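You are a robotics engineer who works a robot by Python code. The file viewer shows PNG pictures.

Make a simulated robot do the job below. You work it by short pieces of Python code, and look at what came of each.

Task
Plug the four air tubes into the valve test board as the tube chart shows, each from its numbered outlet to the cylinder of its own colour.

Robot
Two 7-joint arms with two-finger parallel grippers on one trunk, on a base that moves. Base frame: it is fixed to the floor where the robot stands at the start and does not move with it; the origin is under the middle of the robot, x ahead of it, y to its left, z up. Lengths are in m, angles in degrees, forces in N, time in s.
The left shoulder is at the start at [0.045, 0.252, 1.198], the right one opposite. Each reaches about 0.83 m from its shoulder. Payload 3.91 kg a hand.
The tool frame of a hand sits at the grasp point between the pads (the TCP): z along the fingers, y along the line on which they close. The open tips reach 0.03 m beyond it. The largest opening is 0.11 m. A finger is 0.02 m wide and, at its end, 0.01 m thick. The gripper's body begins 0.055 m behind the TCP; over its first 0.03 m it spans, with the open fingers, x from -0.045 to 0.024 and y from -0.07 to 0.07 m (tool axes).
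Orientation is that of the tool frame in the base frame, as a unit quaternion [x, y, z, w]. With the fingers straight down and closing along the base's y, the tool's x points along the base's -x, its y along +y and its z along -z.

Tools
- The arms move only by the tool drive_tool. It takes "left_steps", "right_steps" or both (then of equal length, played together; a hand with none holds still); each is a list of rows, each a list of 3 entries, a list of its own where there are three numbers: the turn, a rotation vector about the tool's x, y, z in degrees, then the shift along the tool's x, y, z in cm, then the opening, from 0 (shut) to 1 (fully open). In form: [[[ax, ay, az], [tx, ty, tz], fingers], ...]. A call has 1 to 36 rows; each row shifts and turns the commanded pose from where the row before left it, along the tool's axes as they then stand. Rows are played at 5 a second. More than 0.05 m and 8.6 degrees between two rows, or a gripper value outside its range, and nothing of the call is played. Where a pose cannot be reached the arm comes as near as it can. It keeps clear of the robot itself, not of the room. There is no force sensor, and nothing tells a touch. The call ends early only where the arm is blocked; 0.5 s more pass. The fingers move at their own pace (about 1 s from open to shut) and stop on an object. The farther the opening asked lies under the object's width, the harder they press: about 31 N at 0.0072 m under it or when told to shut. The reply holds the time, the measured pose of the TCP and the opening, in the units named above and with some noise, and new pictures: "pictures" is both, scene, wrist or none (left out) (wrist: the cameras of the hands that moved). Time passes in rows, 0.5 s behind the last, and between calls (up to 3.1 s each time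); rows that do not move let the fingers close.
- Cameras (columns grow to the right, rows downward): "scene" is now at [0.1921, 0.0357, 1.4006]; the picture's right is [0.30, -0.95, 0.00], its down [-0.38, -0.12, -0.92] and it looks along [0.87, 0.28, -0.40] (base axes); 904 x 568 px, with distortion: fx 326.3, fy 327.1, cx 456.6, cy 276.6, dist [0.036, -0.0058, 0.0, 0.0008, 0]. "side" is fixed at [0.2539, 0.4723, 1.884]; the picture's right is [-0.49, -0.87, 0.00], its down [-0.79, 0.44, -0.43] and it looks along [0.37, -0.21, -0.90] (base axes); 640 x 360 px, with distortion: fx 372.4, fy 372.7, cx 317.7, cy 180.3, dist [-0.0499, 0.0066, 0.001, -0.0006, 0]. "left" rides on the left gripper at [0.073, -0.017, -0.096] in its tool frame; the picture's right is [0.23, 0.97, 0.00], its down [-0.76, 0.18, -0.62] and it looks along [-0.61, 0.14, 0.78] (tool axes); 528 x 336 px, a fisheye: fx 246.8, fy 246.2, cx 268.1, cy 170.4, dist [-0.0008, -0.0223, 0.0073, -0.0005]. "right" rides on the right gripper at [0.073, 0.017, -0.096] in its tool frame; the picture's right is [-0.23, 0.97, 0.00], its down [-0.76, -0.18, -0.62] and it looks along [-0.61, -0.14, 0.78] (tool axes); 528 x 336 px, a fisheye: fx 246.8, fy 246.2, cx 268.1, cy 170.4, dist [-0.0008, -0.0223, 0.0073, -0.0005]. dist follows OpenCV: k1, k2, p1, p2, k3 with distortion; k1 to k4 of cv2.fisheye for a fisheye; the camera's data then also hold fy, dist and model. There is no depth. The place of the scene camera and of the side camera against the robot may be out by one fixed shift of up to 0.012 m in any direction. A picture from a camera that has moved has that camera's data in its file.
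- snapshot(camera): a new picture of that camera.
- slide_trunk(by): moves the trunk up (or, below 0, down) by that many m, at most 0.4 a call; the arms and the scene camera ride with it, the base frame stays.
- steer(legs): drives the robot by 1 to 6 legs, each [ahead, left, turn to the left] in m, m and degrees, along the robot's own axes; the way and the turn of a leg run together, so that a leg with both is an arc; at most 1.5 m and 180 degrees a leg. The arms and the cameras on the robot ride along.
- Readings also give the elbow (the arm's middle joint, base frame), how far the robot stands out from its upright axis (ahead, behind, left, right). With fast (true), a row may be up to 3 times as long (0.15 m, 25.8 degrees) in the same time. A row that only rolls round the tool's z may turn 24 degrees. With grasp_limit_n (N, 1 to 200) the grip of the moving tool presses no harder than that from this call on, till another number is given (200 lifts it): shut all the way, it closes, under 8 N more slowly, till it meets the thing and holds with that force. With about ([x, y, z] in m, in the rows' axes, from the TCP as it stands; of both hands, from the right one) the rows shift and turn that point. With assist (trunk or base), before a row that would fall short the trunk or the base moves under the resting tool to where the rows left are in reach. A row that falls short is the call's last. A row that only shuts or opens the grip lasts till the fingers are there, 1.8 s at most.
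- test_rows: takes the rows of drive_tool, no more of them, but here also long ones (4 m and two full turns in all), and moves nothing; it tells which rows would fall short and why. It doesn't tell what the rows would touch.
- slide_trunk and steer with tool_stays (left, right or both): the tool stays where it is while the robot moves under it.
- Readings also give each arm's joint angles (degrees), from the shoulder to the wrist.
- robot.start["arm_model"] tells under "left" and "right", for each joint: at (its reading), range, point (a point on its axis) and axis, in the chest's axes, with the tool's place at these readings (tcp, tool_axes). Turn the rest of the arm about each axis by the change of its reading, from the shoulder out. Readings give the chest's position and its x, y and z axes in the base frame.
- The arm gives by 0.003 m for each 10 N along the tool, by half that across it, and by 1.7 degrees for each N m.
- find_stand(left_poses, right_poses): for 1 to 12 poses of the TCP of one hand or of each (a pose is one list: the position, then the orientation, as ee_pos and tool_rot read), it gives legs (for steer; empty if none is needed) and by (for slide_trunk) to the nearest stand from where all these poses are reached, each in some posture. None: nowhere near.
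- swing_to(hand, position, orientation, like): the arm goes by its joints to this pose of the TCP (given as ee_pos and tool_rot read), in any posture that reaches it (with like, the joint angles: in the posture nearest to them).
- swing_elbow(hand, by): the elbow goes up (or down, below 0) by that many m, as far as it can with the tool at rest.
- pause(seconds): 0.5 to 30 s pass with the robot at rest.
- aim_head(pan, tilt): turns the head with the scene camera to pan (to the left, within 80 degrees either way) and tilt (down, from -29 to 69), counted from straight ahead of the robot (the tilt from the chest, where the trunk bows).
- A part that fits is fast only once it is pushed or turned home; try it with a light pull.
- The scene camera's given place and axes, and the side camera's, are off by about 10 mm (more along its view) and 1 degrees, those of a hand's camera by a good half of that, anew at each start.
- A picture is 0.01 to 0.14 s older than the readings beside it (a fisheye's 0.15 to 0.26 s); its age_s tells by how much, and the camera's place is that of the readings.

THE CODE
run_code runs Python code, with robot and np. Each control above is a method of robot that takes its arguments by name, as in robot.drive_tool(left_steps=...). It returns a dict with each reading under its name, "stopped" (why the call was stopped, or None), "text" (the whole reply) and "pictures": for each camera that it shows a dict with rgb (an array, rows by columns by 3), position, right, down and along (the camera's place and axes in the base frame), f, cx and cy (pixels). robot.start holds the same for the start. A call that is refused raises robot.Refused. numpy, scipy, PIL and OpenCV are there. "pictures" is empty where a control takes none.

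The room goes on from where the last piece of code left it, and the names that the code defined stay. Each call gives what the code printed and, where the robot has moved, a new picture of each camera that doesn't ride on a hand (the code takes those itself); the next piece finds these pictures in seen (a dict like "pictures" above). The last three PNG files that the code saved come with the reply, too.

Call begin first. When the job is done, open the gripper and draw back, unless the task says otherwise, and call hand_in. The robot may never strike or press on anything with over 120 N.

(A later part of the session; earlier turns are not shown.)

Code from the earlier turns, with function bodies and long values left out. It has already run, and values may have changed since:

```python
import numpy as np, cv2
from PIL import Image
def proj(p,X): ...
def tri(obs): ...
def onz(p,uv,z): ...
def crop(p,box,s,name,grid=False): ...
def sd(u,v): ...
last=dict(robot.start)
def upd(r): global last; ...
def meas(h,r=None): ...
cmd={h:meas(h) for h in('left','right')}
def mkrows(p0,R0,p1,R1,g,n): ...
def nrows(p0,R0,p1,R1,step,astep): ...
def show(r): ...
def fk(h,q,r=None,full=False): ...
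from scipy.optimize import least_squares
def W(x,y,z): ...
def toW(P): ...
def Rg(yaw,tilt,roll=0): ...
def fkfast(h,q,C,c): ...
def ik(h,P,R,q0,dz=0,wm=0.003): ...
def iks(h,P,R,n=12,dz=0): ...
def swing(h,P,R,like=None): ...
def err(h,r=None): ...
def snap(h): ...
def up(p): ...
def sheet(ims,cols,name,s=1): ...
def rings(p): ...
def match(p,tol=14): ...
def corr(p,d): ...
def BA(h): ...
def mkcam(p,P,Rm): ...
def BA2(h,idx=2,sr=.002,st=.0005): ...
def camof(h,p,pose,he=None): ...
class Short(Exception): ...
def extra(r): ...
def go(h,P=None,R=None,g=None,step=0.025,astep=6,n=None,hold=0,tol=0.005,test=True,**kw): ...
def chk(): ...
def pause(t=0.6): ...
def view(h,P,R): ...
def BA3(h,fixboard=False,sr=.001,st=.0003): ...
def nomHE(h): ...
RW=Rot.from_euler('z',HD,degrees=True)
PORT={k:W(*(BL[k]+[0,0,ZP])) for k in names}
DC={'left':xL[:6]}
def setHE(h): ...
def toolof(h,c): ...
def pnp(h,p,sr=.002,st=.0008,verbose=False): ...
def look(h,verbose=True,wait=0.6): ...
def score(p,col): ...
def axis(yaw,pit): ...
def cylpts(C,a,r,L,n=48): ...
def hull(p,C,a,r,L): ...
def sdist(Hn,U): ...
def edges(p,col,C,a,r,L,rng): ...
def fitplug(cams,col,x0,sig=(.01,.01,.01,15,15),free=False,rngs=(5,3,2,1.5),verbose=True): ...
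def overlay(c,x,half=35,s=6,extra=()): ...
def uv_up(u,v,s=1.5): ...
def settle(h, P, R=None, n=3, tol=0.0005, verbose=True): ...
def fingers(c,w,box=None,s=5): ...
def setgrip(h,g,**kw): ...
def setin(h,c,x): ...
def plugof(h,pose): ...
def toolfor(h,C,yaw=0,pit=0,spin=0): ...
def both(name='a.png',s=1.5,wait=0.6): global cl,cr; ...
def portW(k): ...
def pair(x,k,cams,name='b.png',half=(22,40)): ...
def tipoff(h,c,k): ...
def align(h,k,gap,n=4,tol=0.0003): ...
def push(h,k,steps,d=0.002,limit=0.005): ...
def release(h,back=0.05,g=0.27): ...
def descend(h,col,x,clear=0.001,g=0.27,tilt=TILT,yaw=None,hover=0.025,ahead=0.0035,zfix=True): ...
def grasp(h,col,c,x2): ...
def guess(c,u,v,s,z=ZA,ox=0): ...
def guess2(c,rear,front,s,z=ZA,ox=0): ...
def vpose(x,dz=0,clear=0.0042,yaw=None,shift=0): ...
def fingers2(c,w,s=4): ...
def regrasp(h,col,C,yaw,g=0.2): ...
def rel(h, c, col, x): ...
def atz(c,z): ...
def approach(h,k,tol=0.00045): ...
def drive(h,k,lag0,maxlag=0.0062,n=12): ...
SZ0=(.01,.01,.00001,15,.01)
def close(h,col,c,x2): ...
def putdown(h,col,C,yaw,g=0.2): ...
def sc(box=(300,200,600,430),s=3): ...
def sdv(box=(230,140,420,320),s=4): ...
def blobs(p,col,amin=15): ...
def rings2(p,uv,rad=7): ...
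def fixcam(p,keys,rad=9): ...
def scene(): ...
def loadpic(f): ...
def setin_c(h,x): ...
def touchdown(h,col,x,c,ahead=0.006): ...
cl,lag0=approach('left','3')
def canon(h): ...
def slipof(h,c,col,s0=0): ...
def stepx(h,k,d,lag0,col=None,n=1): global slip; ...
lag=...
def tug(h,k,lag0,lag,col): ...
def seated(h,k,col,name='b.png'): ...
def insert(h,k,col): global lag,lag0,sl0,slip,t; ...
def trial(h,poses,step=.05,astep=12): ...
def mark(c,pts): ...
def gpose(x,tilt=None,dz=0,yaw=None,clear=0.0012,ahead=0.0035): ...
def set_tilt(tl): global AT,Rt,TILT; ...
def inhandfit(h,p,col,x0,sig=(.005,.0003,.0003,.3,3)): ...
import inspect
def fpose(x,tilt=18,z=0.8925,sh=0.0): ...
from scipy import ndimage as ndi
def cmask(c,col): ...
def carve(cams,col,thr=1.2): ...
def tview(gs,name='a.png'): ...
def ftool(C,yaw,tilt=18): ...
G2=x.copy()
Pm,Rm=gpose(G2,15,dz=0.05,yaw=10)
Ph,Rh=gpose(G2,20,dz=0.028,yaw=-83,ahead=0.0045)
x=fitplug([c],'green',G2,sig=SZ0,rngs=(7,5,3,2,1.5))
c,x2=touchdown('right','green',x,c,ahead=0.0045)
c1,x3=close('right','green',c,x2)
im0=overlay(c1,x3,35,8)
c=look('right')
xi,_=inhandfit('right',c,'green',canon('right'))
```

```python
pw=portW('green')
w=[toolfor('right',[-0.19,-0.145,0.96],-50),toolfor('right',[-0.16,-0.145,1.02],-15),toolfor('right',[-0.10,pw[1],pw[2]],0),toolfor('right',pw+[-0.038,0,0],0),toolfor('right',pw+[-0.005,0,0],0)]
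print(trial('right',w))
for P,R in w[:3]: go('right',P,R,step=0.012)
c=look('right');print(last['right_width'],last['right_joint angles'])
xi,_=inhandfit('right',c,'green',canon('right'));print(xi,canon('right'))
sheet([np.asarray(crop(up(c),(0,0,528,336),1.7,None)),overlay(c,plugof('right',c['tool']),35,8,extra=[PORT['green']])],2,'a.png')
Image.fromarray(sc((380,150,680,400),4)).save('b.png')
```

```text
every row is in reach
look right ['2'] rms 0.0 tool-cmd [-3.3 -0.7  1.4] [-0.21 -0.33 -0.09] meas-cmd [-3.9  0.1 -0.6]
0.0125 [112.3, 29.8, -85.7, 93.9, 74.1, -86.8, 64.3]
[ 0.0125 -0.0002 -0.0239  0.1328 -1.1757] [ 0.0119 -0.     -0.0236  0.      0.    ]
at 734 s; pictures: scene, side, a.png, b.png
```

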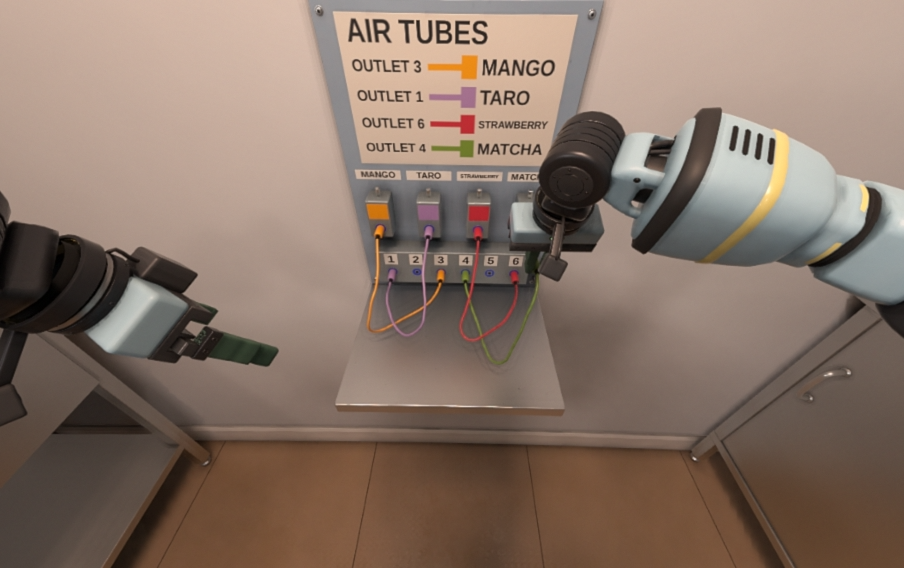

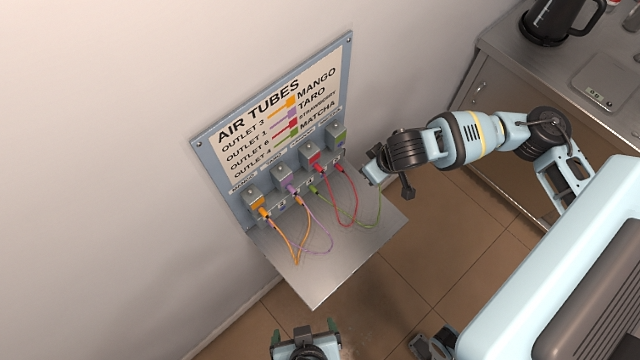

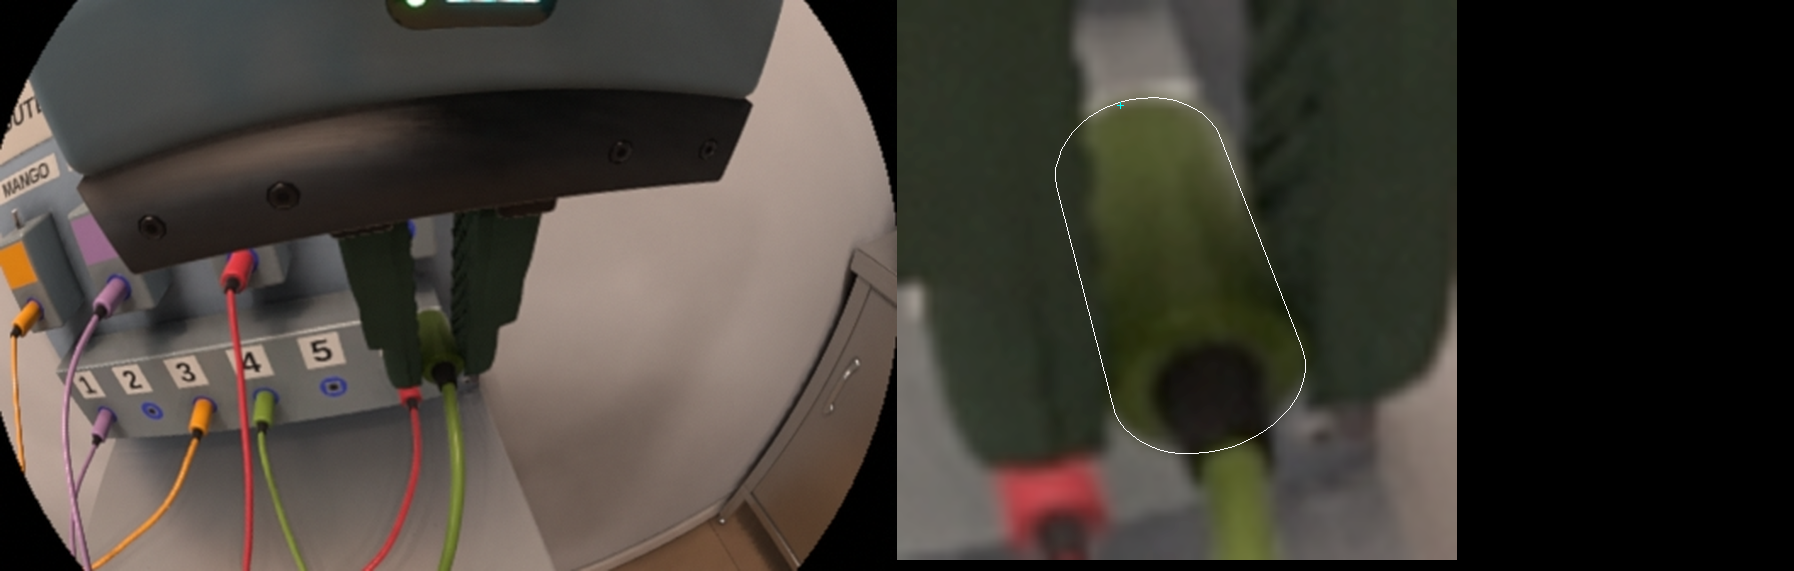

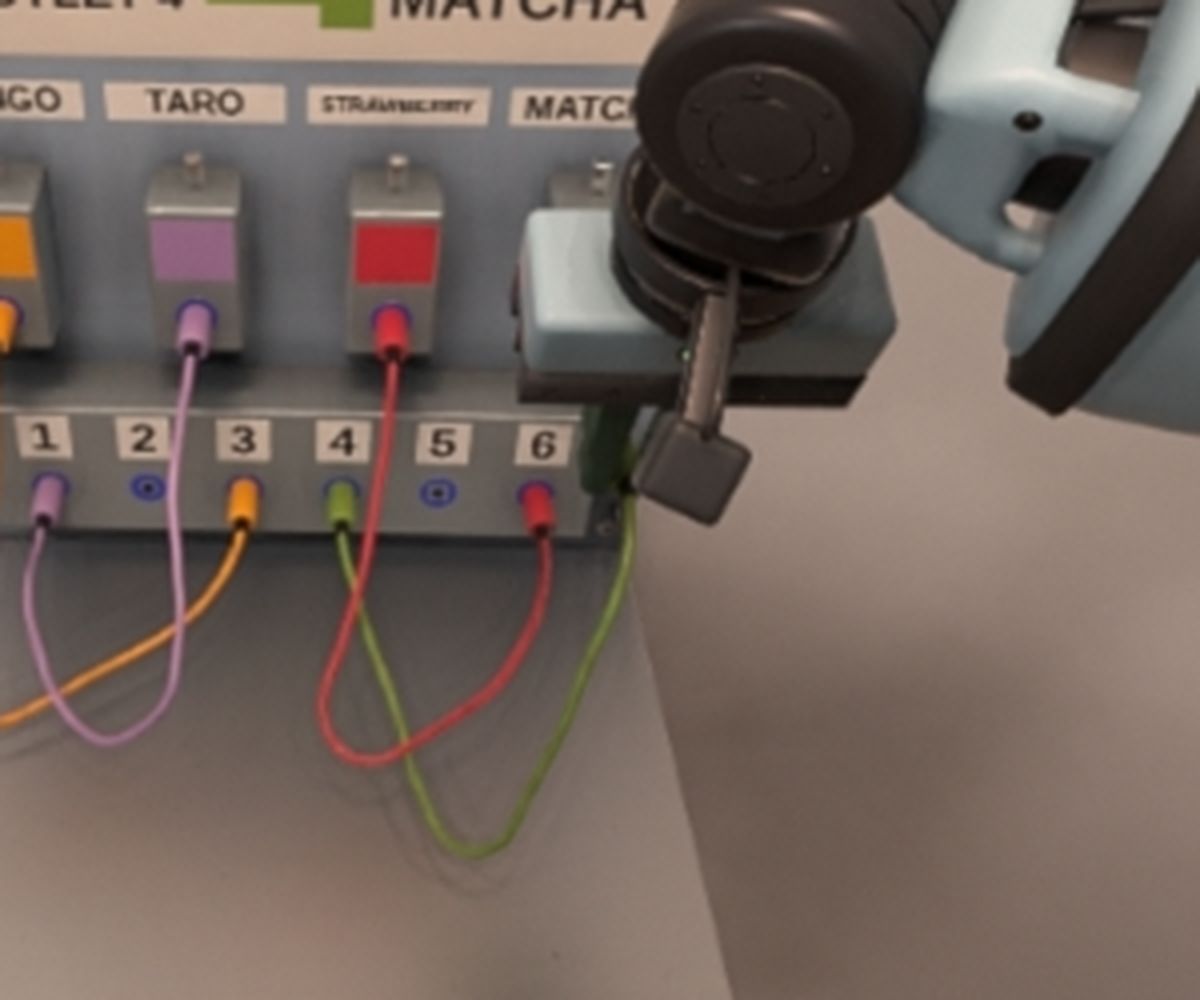

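```python
off=cmd['right'][0]-c['tool'][0]
P,R=toolfor('right',pw+[-0.042,0,0],0)
go('right',P+off*0.7,R,step=0.012)
c=look('right');print(tipoff('right',c,'green'))
print(rings(c))
sheet([np.asarray(crop(up(c),(0,60,330,300),3.5,None)),overlay(c,plugof('right',c['tool']),35,10,extra=[PORT['green']])],2,'a.png')
```

```text
look right ['2'] rms 0.01 tool-cmd [-2.9 -1.1  1.6] [-0.09 -0.37 -0.14] meas-cmd [-2.3 -0.8  0.8]
(array([-0.0209, -0.0007,  0.0009]), array([-0.0424, -0.1357,  1.042 , -0.1377,  0.3742]))
[[450.1142  57.1379   5.7357  14.6257   0.1285]]
at 736 s; pictures: scene, side
```

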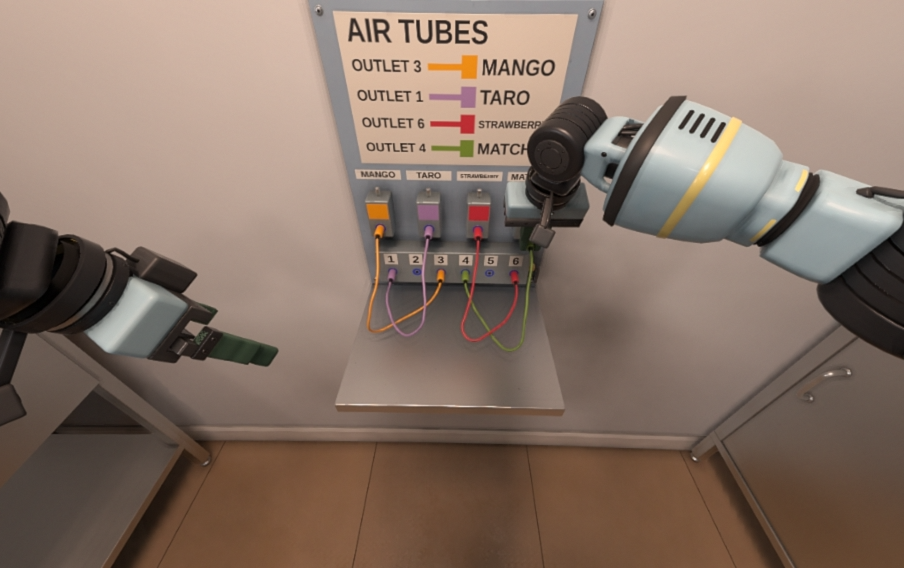

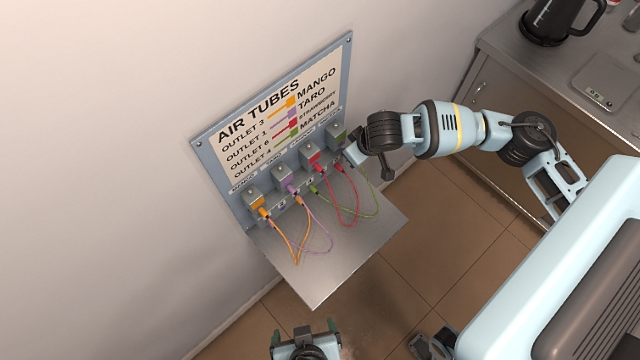

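```python
Image.fromarray(np.asarray(crop(up(c),(0,90,330,336),5,None))).save('a.png')
Image.fromarray(overlay(c,plugof('right',c['tool']),35,10,extra=[PORT['green']])).save('b.png')
```

```text
at 736 s; pictures: a.png, b.png
```

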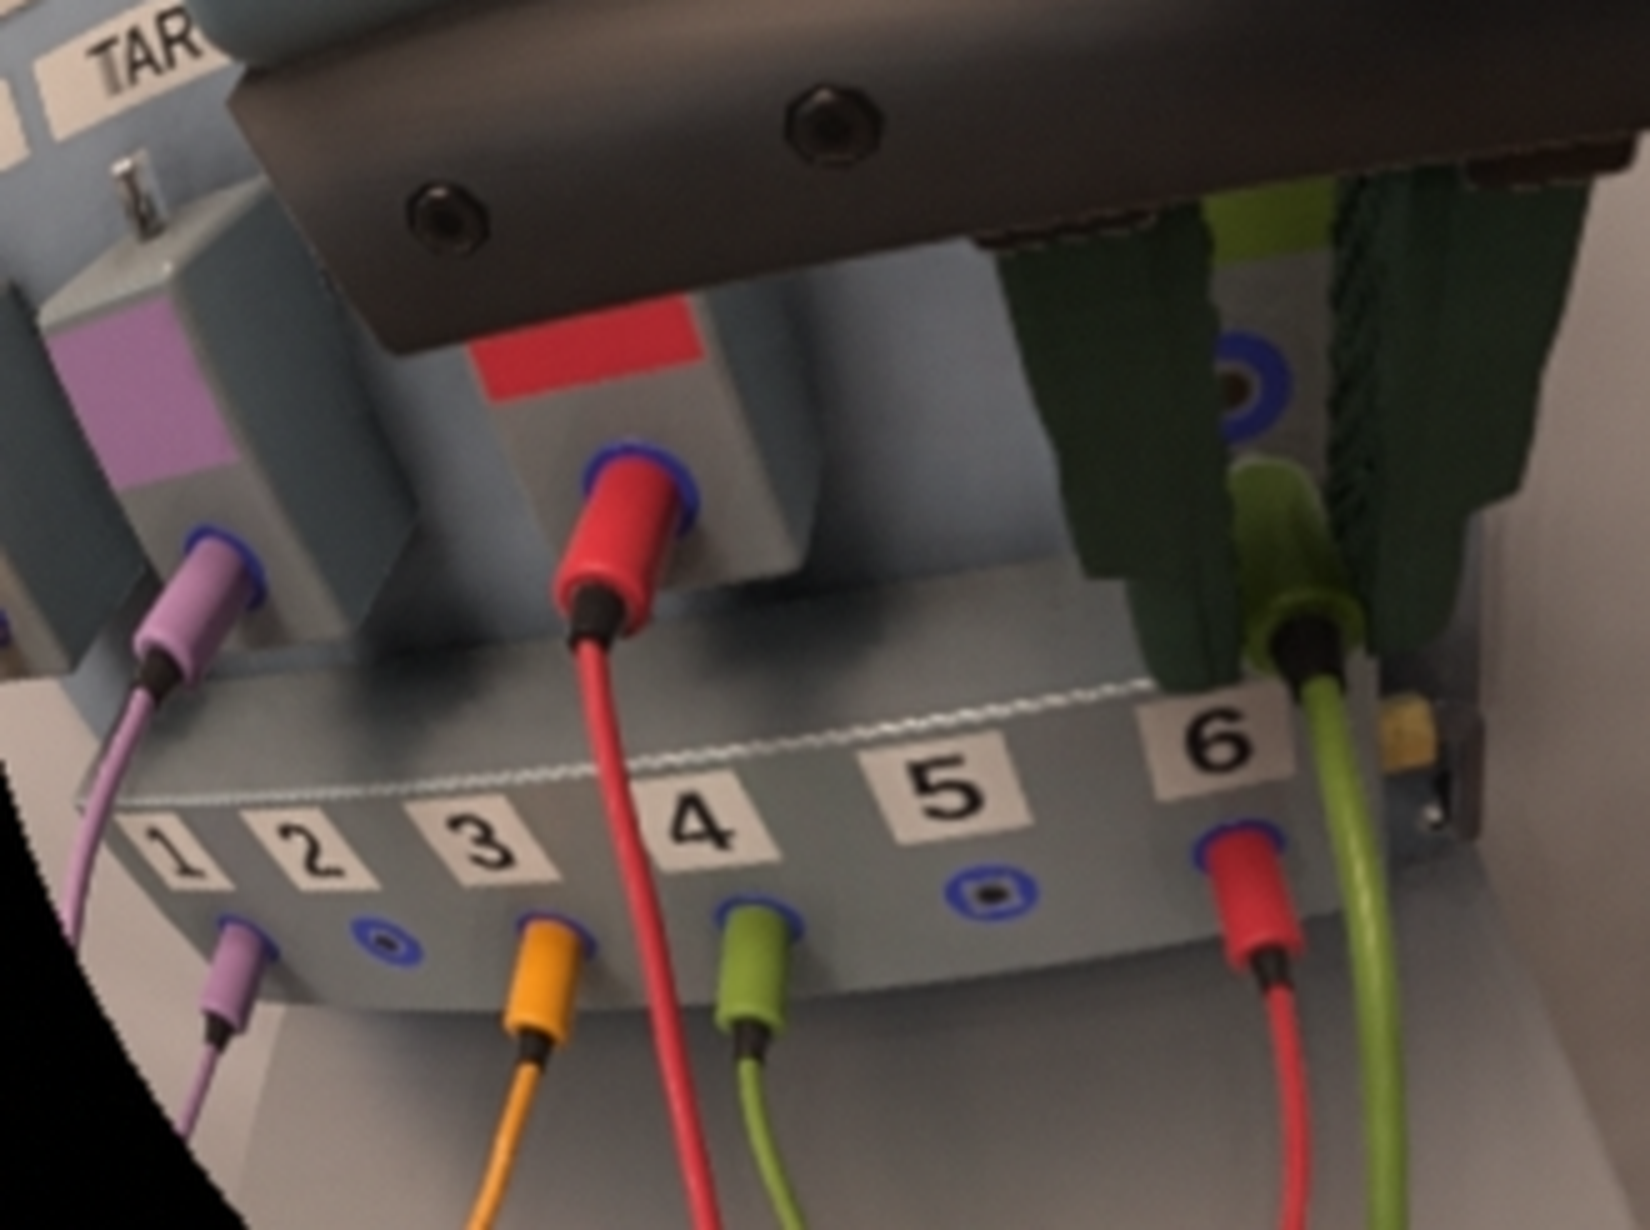

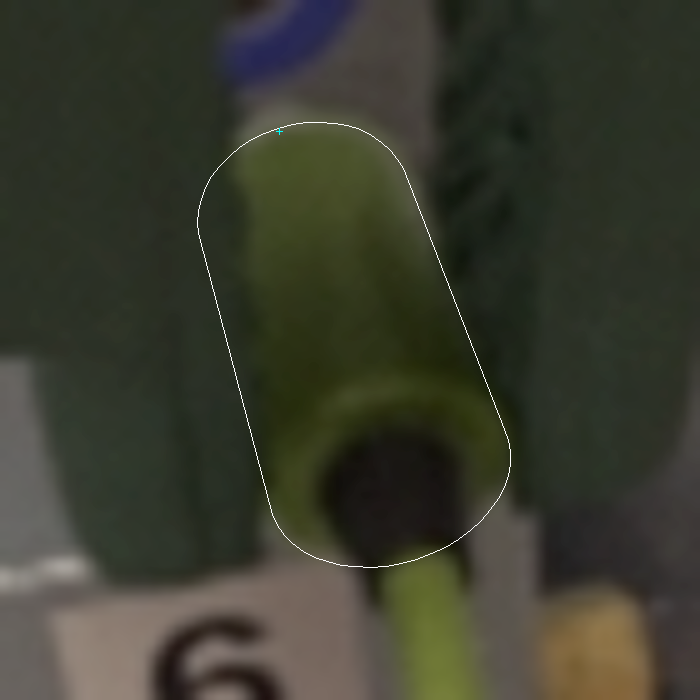

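```python
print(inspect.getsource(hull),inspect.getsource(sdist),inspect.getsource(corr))
def arcpts(c,k,r,t,rng=2.5):
    a=c['rgb'].astype(float)
    H=np.array(hull(c,PORT[k],axis(0,0),r,t)[0]).reshape(-1,2)
    cen=H.mean(0);Hn=np.roll(H,-1,0);L=np.linalg.norm(Hn-H,axis=1);s=np.r_[0,np.cumsum(L)]
    ss=np.arange(0,s[-1],1.0);Pp=np.c_[np.interp(ss,s,np.r_[H[:,0],H[0,0]]),np.interp(ss,s,np.r_[H[:,1],H[0,1]])]
    T=np.roll(Pp,-1,0)-np.roll(Pp,1,0);N=np.c_[T[:,1],-T[:,0]];N/=np.linalg.norm(N,axis=1)[:,None]+1e-9
    N*=np.sign(np.sum(N*(Pp-cen),1))[:,None]
    d=np.arange(-rng-1.5,rng+2.51,0.125);out=[]
    for p,n in zip(Pp,N):
        U=p+d[:,None]*n
        if U.min()<1 or U[:,0].max()>a.shape[1]-2 or U[:,1].max()>a.shape[0]-2: continue
        v=np.stack([ndi.map_coordinates(a[...,j],[U[:,1],U[:,0]],order=1) for j in range(3)],1)
        b=v[:,2]-0.5*(v[:,0]+v[:,1]);m=d<=rng;i0=np.argmax(np.where(m,b,-99))
        if b[i0]/(v[i0].mean()+15)<0.42 or abs(v[i0,0]-v[i0,1])>18: continue
        bo=b[min(len(d)-1,i0+32)];th=0.5*(b[i0]+bo);j=i0+np.argmax(b[i0:]<th)
        if j<=i0 or j+14>=len(d): continue
        vo=v[j+14]
        if (vo.max()-vo.min())>0.24*vo.max() or vo.mean()<50 or vo[1]>vo[0]+8: continue
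        e=d[j-1]+0.125*(b[j-1]-th)/(b[j-1]-b[j])
        if abs(e)<=rng: out.append(p+e*n)
    return np.array(out).reshape(-1,2)
RR,RT_=0.0095,0.002
def pnp2(h,p,sr=.002,st=.0015,verbose=False,free=False,keys=None):
    global RR,RT_
    c0=corr(p,DC[h]);e=np.r_[np.zeros(6),RR,RT_];e0=e.copy();sg=np.r_[sr,sr,sr,st,st,st,(.002 if free else 1e-6),(.002 if free else 1e-6)]
    for rng in(3.5,2,1.5):
        c=corr(c0,e[:6]);U={k:arcpts(c,k,e[6],e[7],rng) for k in (keys or PORT)};U={k:u for k,u in U.items() if len(u)>=8}
        if not U: break
        def f(e):
            c=corr(c0,e[:6]);return np.concatenate([sdist(hull(c,PORT[k],axis(0,0),e[6],max(e[7],1e-4)),u)/0.4 for k,u in U.items()]+[(e-e0)/sg])
        s=least_squares(f,e,x_scale=0.001,loss='soft_l1',max_nfev=15);e=s.x
    c=corr(c0,e[:6]);c['n']=len(U);c['tool']=toolof(h,c);c['hand']=h;c['U']=U;c['e']=e
    if verbose: print('look2',h,{k:len(u) for k,u in U.items()},'rms %.2f'%(0.4*np.sqrt(np.mean(s.fun[:-8]**2))) if U else '','r,t',(e[6:]*1000).round(2),'tool-cmd',(RW.inv().apply(c['tool'][0]-cmd[h][0])*1000).round(1),np.degrees(RW.inv().apply((c['tool'][1]*cmd[h][1].inv()).as_rotvec())).round(2))
    return c
def arcview(c,s=12,half=18):
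    ims=[]
    for k,u in c['U'].items():
        q=proj(c,PORT[k]);x0=int(np.clip(q[0]-half,0,528-2*half));y0=int(np.clip(q[1]-half,0,336-2*half))
        im=cv2.resize(c['rgb'][y0:y0+2*half,x0:x0+2*half],None,fx=s,fy=s,interpolation=cv2.INTER_CUBIC)
        tp=lambda U:np.round(((np.array(U).reshape(-1,2)-[x0,y0]+0.5)*s-0.5)).astype(np.int32)
        cv2.polylines(im,[tp(hull(c,PORT[k],axis(0,0),c['e'][6],max(c['e'][7],1e-4))[0])],True,(255,255,255),1)
        for v in tp(u): cv2.circle(im,tuple(int(z) for z in v),2,(255,255,0),-1)
        ims.append(np.ascontiguousarray(im[::-1,::-1]))
    return ims
p=snap('right')
c2=pnp2('right',p,verbose=True,free=True);print(tipoff('right',c2,'green'))
sheet(arcview(c2),4,'a.png')
```

```text
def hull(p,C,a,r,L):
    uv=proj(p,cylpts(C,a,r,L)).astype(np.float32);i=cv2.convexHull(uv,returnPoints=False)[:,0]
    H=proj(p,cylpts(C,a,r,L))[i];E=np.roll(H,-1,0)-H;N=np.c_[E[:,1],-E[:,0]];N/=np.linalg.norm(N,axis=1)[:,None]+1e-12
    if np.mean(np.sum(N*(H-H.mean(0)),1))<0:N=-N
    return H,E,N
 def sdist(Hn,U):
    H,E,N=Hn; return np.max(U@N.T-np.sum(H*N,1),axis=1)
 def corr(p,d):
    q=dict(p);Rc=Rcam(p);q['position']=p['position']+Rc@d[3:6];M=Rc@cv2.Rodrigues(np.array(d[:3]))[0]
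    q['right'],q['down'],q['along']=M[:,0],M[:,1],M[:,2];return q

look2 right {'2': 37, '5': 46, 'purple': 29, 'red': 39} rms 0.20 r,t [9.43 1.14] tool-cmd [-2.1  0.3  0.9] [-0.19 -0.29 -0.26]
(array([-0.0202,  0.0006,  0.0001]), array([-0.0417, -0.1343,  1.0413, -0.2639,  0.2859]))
at 736 s; pictures: a.png
```

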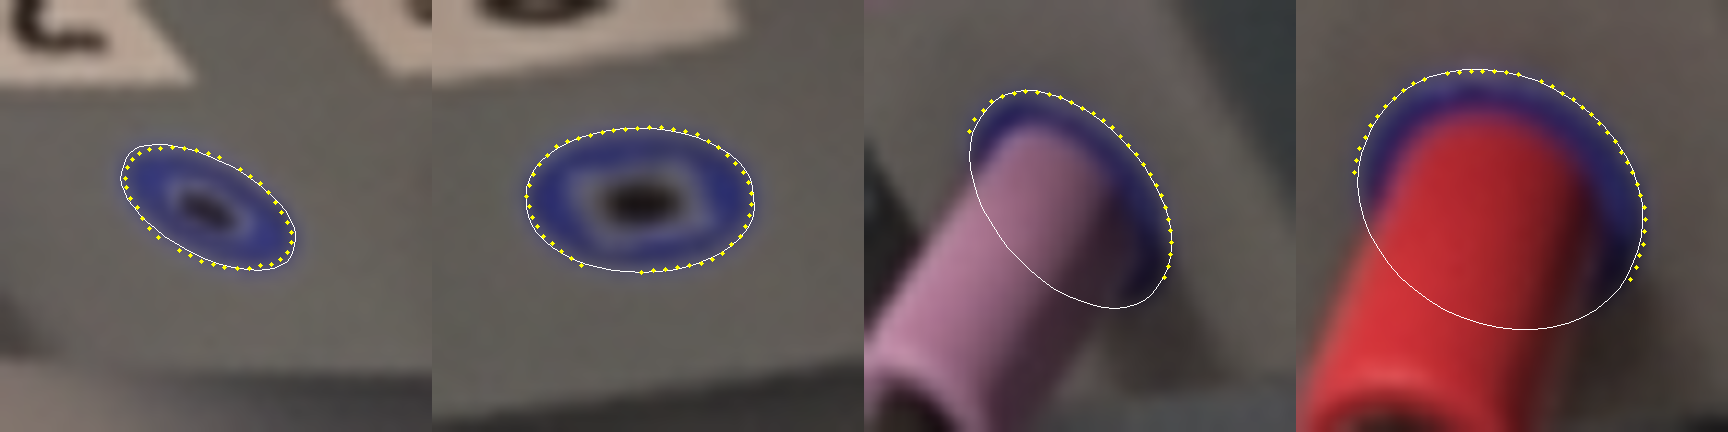

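```python
src=inspect.getsource(arcpts).replace("0.24*vo.max() or vo.mean()<50 or vo[1]>vo[0]+8","0.33*vo.max() or vo.mean()<42 or vo[1]>vo[0]+6").replace("<0.42 or abs(v[i0,0]-v[i0,1])>18","<0.36 or abs(v[i0,0]-v[i0,1])>20")
exec(src)
RR,RT_=0.00943,0.0011
for i in range(3):
    p=snap('right');c2=pnp2('right',p,verbose=True,free=(i==0));print(tipoff('right',c2,'green'))
sheet(arcview(c2),4,'a.png')
q=proj(c2,PORT['green']);print(q, p['rgb'][int(q[1])-15:int(q[1])+15:3,int(q[0])-15:int(q[0])+6:3].tolist()[5])
```

```text
look2 right {'2': 39, '4': 10, '5': 47, '6': 11, 'purple': 30, 'red': 38, 'green': 39} rms 0.30 r,t [9.4  1.14] tool-cmd [-3.1 -0.1  1.1] [-0.15 -0.47 -0.34]
(array([-0.0211,  0.0001,  0.0005]), array([-0.0426, -0.1347,  1.0416, -0.3352,  0.4676]))
look2 right {'2': 39, '4': 10, '5': 48, '6': 9, 'purple': 30, 'red': 38, 'green': 38} rms 0.30 r,t [9.43 1.1 ] tool-cmd [-3.2 -0.1  1.2] [-0.14 -0.46 -0.33]
(array([-0.0211,  0.0001,  0.0005]), array([-0.0426, -0.1348,  1.0416, -0.3321,  0.4648]))
look2 right {'2': 39, '4': 10, '5': 48, '6': 9, 'purple': 29, 'red': 38, 'green': 38} rms 0.28 r,t [9.43 1.1 ] tool-cmd [-3.1 -0.1  1.2] [-0.16 -0.45 -0.33]
(array([-0.0211,  0.0001,  0.0005]), array([-0.0426, -0.1347,  1.0416, -0.3288,  0.4538]))
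[282.6069 167.7183] [[57, 52, 48], [36, 34, 58], [29, 28, 68], [57, 53, 68], [27, 19, 15], [29, 26, 18], [30, 35, 25]]
at 736 s; pictures: a.png
```

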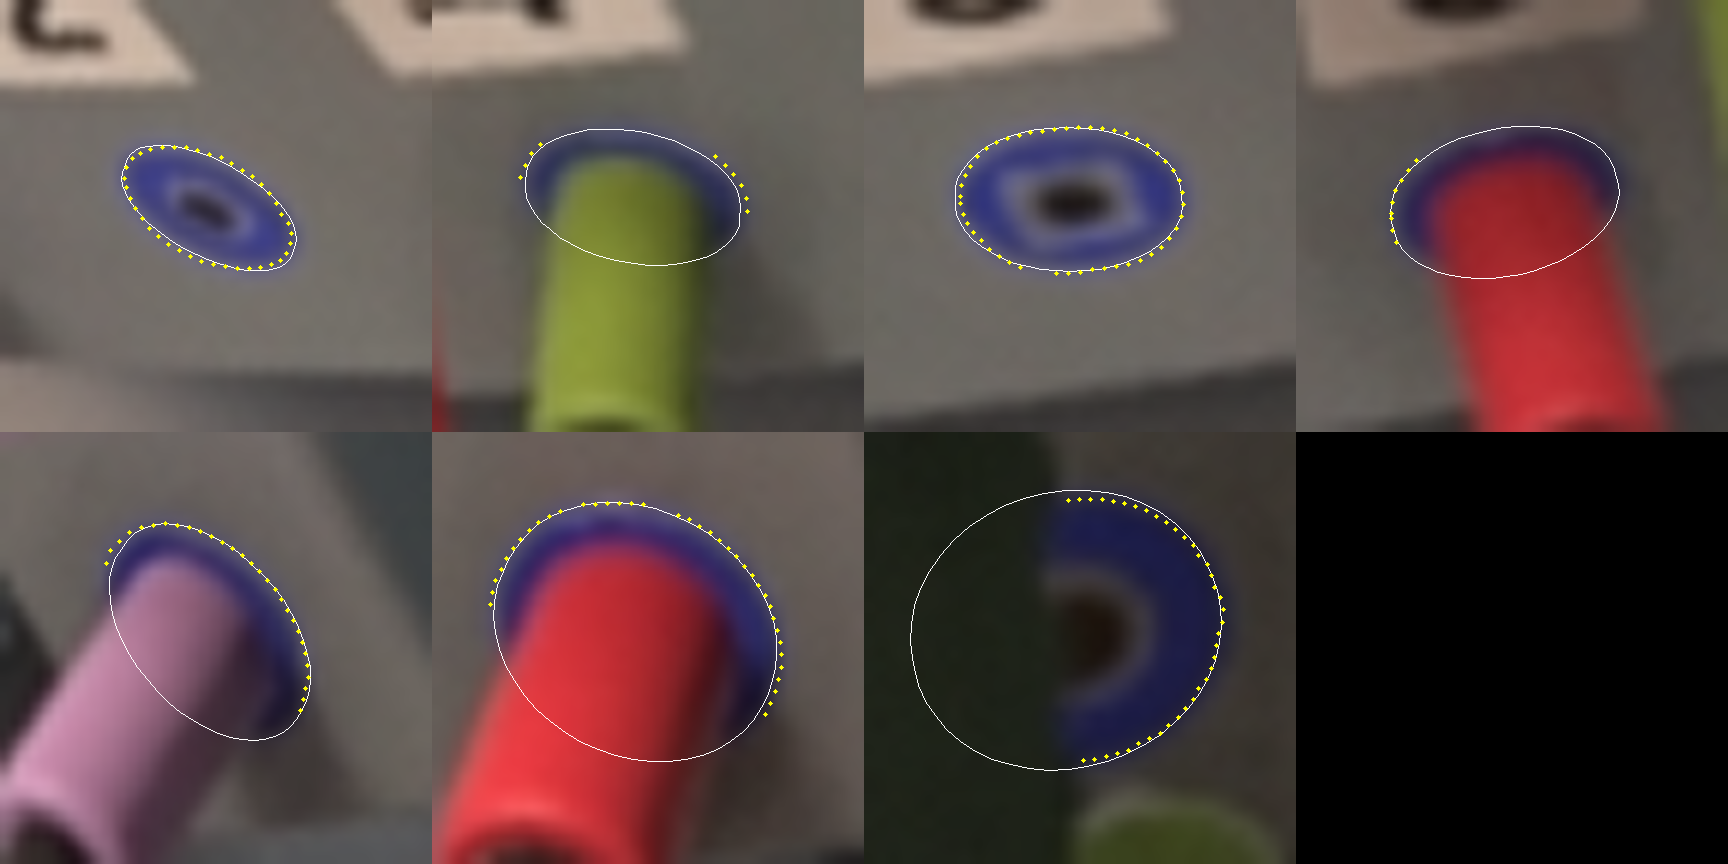

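```python
DL=0.5
def pnp2(h,p,sr=.002,st=.0015,verbose=False,free=False,keys=None):
    c0=corr(p,DC[h]);e=np.r_[np.zeros(6),RR,RT_,DL*0.001];e0=e.copy();sg=np.r_[sr,sr,sr,st,st,st,[.002 if free else 1e-6]*3]
    for rng in(3.5,2,1.5):
        c=corr(c0,e[:6]);U={k:arcpts(c,k,e[6]+0.0003,e[7],rng) for k in (keys or PORT)};U={k:u for k,u in U.items() if len(u)>=8}
        if not U: break
        def f(e):
            c=corr(c0,e[:6]);return np.concatenate([(sdist(hull(c,PORT[k],axis(0,0),e[6],max(e[7],1e-4)),u)-e[8]*1000)/0.4 for k,u in U.items()]+[(e-e0)/sg])
        s=least_squares(f,e,x_scale=0.001,loss='soft_l1',max_nfev=15);e=s.x
    c=corr(c0,e[:6]);c['n']=len(U);c['tool']=toolof(h,c);c['hand']=h;c['U']=U;c['e']=e
    if verbose: print('look2',h,{k:len(u) for k,u in U.items()},'rms %.2f'%(0.4*np.sqrt(np.mean(s.fun[:-9]**2))) if U else '','r,t,d',(e[6:]*1000).round(2),'tool-cmd',(RW.inv().apply(c['tool'][0]-cmd[h][0])*1000).round(1),np.degrees(RW.inv().apply((c['tool'][1]*cmd[h][1].inv()).as_rotvec())).round(2))
    return c
c2=pnp2('right',p,verbose=True,free=True);print(tipoff('right',c2,'green'))
RR,RT_,DL=c2['e'][6],c2['e'][7],c2['e'][8]*1000
for keys in (None,['2','5','green'],['2','5','red','purple']):
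    c2=pnp2('right',p,verbose=True,keys=keys);print(tipoff('right',c2,'green')[0]*1000)
```

```text
look2 right {'2': 38, '4': 11, '5': 45, '6': 9, 'purple': 29, 'red': 36, 'green': 38} rms 0.28 r,t,d [8.99 0.36 0.53] tool-cmd [-3.1  0.1  1.2] [-0.22 -0.45 -0.33]
(array([-0.0211,  0.0003,  0.0005]), array([-0.0426, -0.1346,  1.0416, -0.3301,  0.4536]))
look2 right {'2': 38, '4': 11, '5': 45, '6': 9, 'purple': 29, 'red': 36, 'green': 38} rms 0.28 r,t,d [8.99 0.36 0.53] tool-cmd [-3.1  0.1  1.2] [-0.21 -0.45 -0.33]
[-21.0516   0.2611   0.4712]
look2 right {'2': 38, '5': 45, 'green': 38} rms 0.28 r,t,d [8.99 0.36 0.53] tool-cmd [-2.8 -0.2  1.3] [-0.08 -0.33 -0.29]
[-20.8053   0.077    0.5263]
look2 right {'2': 38, '5': 46, 'red': 37, 'purple': 29} rms 0.22 r,t,d [8.99 0.36 0.53] tool-cmd [-2.3  0.4  0.8] [-0.2  -0.35 -0.28]
[-20.2853   0.6692  -0.0098]
at 736 s; pictures: none, as the robot has not moved
```

```python
look_old=look
def look(h,verbose=True,wait=0.6):
    if wait: pause(wait)
    return pnp2(h,snap(h),verbose=verbose)
ok=insert('right','green','green');print(ok)
```

```text
appr tip [-21.14   0.19   0.53] ang [-0.33  0.47] rings 6
 appr tip [-15.71   0.46   0.33] ang [-0.34  0.41] rings 6
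 appr tip [-10.78   0.46   0.42] ang [-0.33  0.39] rings 7
 appr tip [-5.36 -0.15 -0.06] ang [-0.33  0.31] rings 6
 appr tip [-2.07  0.   -0.24] ang [-0.28  0.27] rings 5
slip base 0.01
in-hand fit [ 12.08  -0.08 -23.73] [-0.   0.2] model [ 11.95  -0.03 -23.59]
 step 2.1 tip [-0.78  0.31  0.31] lag [ 0.87 -0.36 -0.55] ang [-0.43  0.28] 6 slip 0.06 w 0.0125
 step 2.1 tip [0.17 0.16 0.27] lag [ 2.02 -0.2  -0.48] ang [-0.39  0.36] 6 slip 0.06 w 0.0125
 step 2.1 tip [1.4  0.21 0.31] lag [ 2.98 -0.29 -0.6 ] ang [-0.52  0.15] 6 slip 0.15 w 0.0125
 step 8.4 tip [7.99 0.14 0.33] lag [ 4.63 -0.18 -0.76] ang [-0.41 -0.23] 6 slip -0.04 w 0.0125
True
at 744 s; pictures: scene, side, c.png
```

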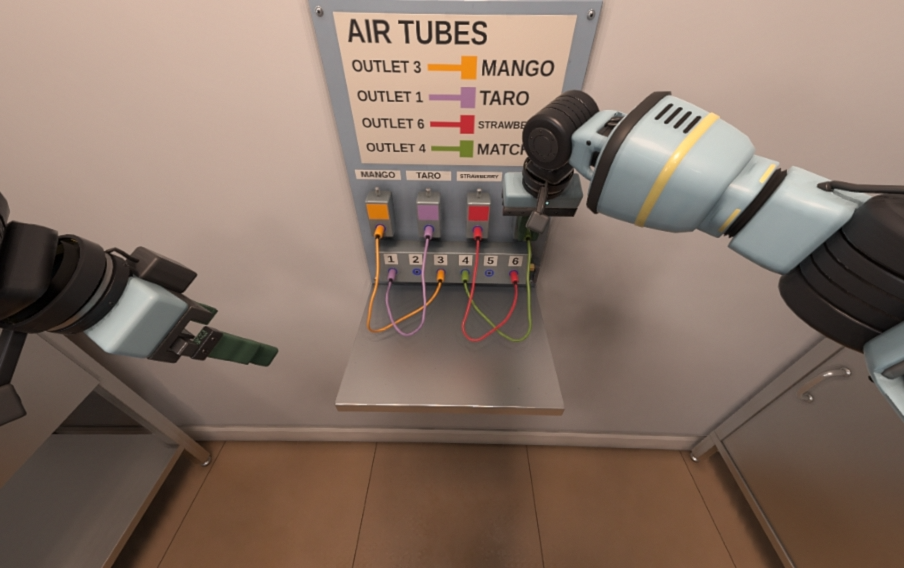

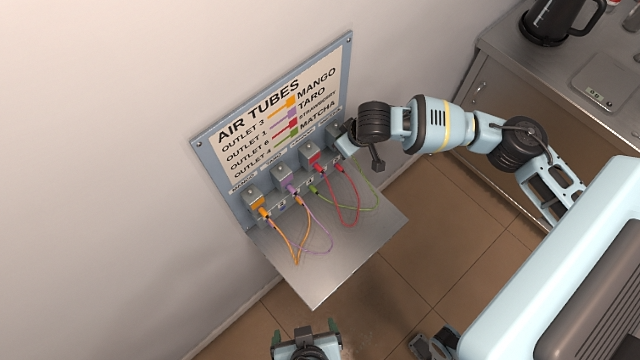

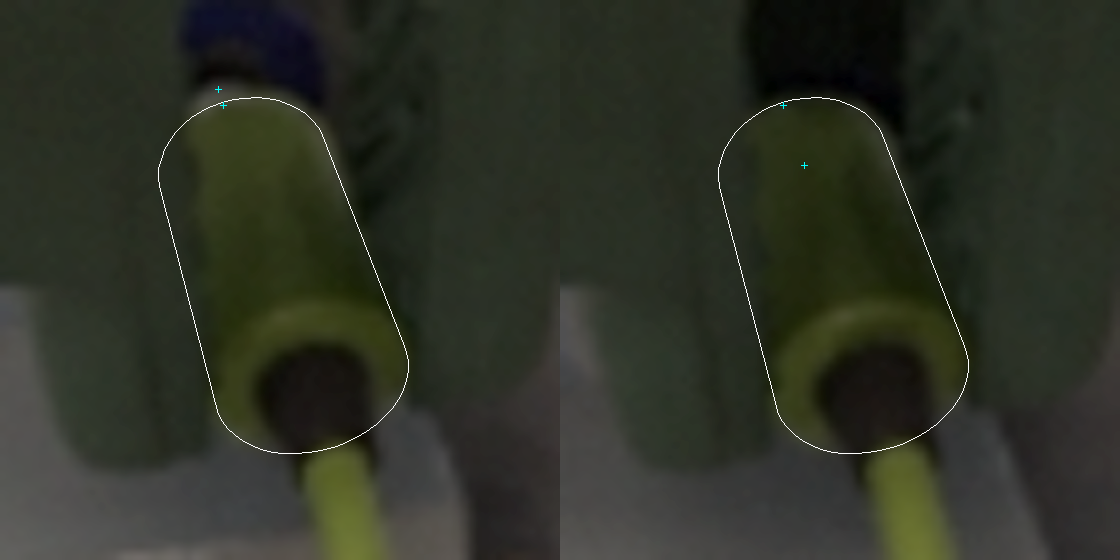

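```python
held=tug('right','green',lag0,lag,'green');print(held)
```

```text
step 1.2 tip [8.03 0.13 0.31] lag [ 5.87 -0.16 -0.79] ang [-0.37 -0.35] 6 slip 0.05 w 0.0125
 step -5.9 tip [7.94 0.14 0.32] lag [-0.05 -0.15 -0.49] ang [-0.32  0.47] 6 slip -0.10 w 0.0125
 step -2.5 tip [7.85 0.06 0.32] lag [-2.42 -0.08 -0.35] ang [-0.34  0.83] 6 slip -0.05 w 0.0125
 step 2.8 tip [7.99 0.14 0.34] lag [ 0.26 -0.15 -0.5 ] ang [-0.32  0.49] 6 slip -0.04 w 0.0125
HOLDS 8.03 7.85
True
at 748 s; pictures: scene, side
```

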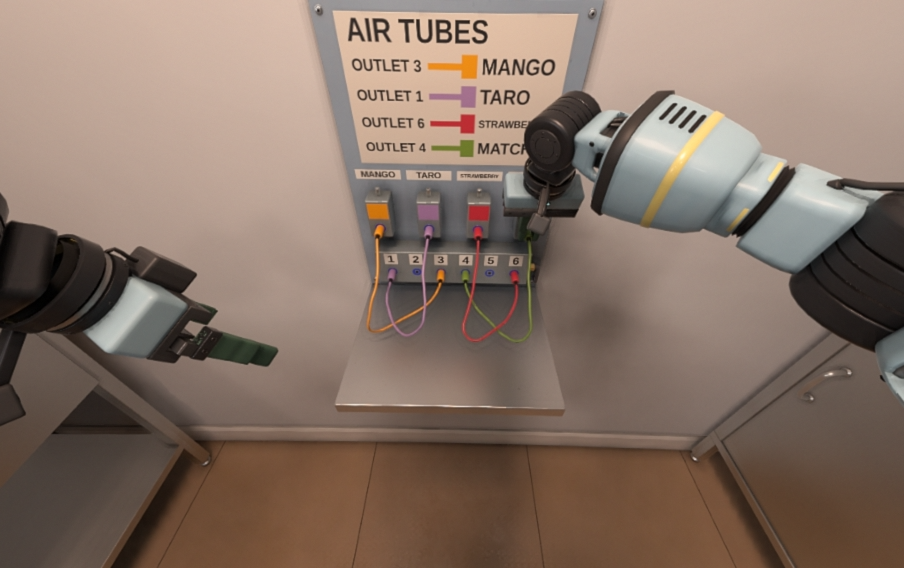

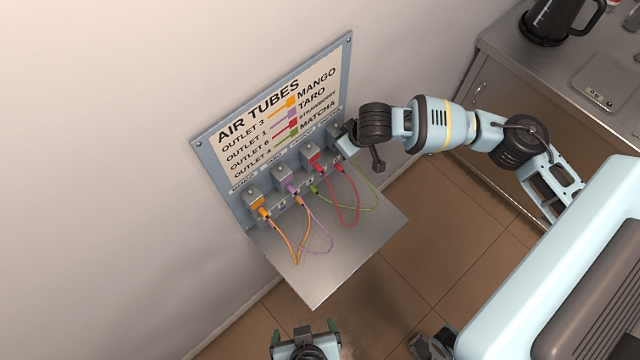

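```python
release('right')
seated('right','green','green')
go('right',W(-0.14,-0.10,1.14),Rg(0,25),g=0.95,step=0.015)
c=look('right')
PL8=[('1','purple'),('3','orange'),('4','green'),('6','red'),('orange','orange'),('purple','purple'),('red','red'),('green','green')]
ims=[]
for k,col in PL8:
    try:
        print(k,end=' ');xs=fitplug([c],col,[-0.0135,*portW(k)[1:],0,0],sig=(.005,.0002,.0002,1,1),rngs=(2,1.5,1.5));ims.append(overlay(c,xs,22,9,extra=[PORT[k]]))
    except Exception as e: print('fail',e)
sheet(ims,4,'c.png')
Image.fromarray(np.asarray(crop(up(c),(0,0,528,336),3,None))).save('a.png')
```

```text
right width 0.0296 
look2 right {'2': 27, '5': 37, 'purple': 25, 'red': 24, 'green': 8} rms 0.23 r,t,d [8.99 0.36 0.53] tool-cmd [-3.9  0.4  1.6] [-0.15 -0.13 -0.29]
green C [-0.0135 -0.1349  1.0413] yaw -0.4 pit -0.4  n [76] rms 0.15
look2 right {'2': 32, '5': 32, 'green': 11} rms 0.20 r,t,d [8.99 0.36 0.53] tool-cmd [-1.6 -0.   0.3] [ 0.13 -0.19 -0.32]
1 purple C [-0.0097  0.1252  0.9365] yaw -0.1 pit -0.0  n [22] rms 0.59
3 orange C [-0.0138  0.0252  0.9364] yaw 0.2 pit -0.4  n [44] rms 0.33
4 green C [-0.0137 -0.0252  0.9363] yaw -0.6 pit -0.5  n [20] rms 0.28
6 red C [-0.0132 -0.1251  0.9363] yaw 0.4 pit -0.4  n [44] rms 0.19
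orange orange C [-0.0137  0.1352  1.0416] yaw 0.8 pit -0.2  n [40] rms 0.49
purple purple C [-0.0139  0.045   1.0414] yaw 0.2 pit 0.1  n [24] rms 0.30
red red C [-0.0138 -0.0454  1.0413] yaw 0.2 pit 0.9  n [50] rms 0.28
green green C [-0.0158 -0.1349  1.0413] yaw -0.4 pit 0.4  n [44] rms 0.41
at 754 s; pictures: scene, side, b.png, c.png, a.png
```

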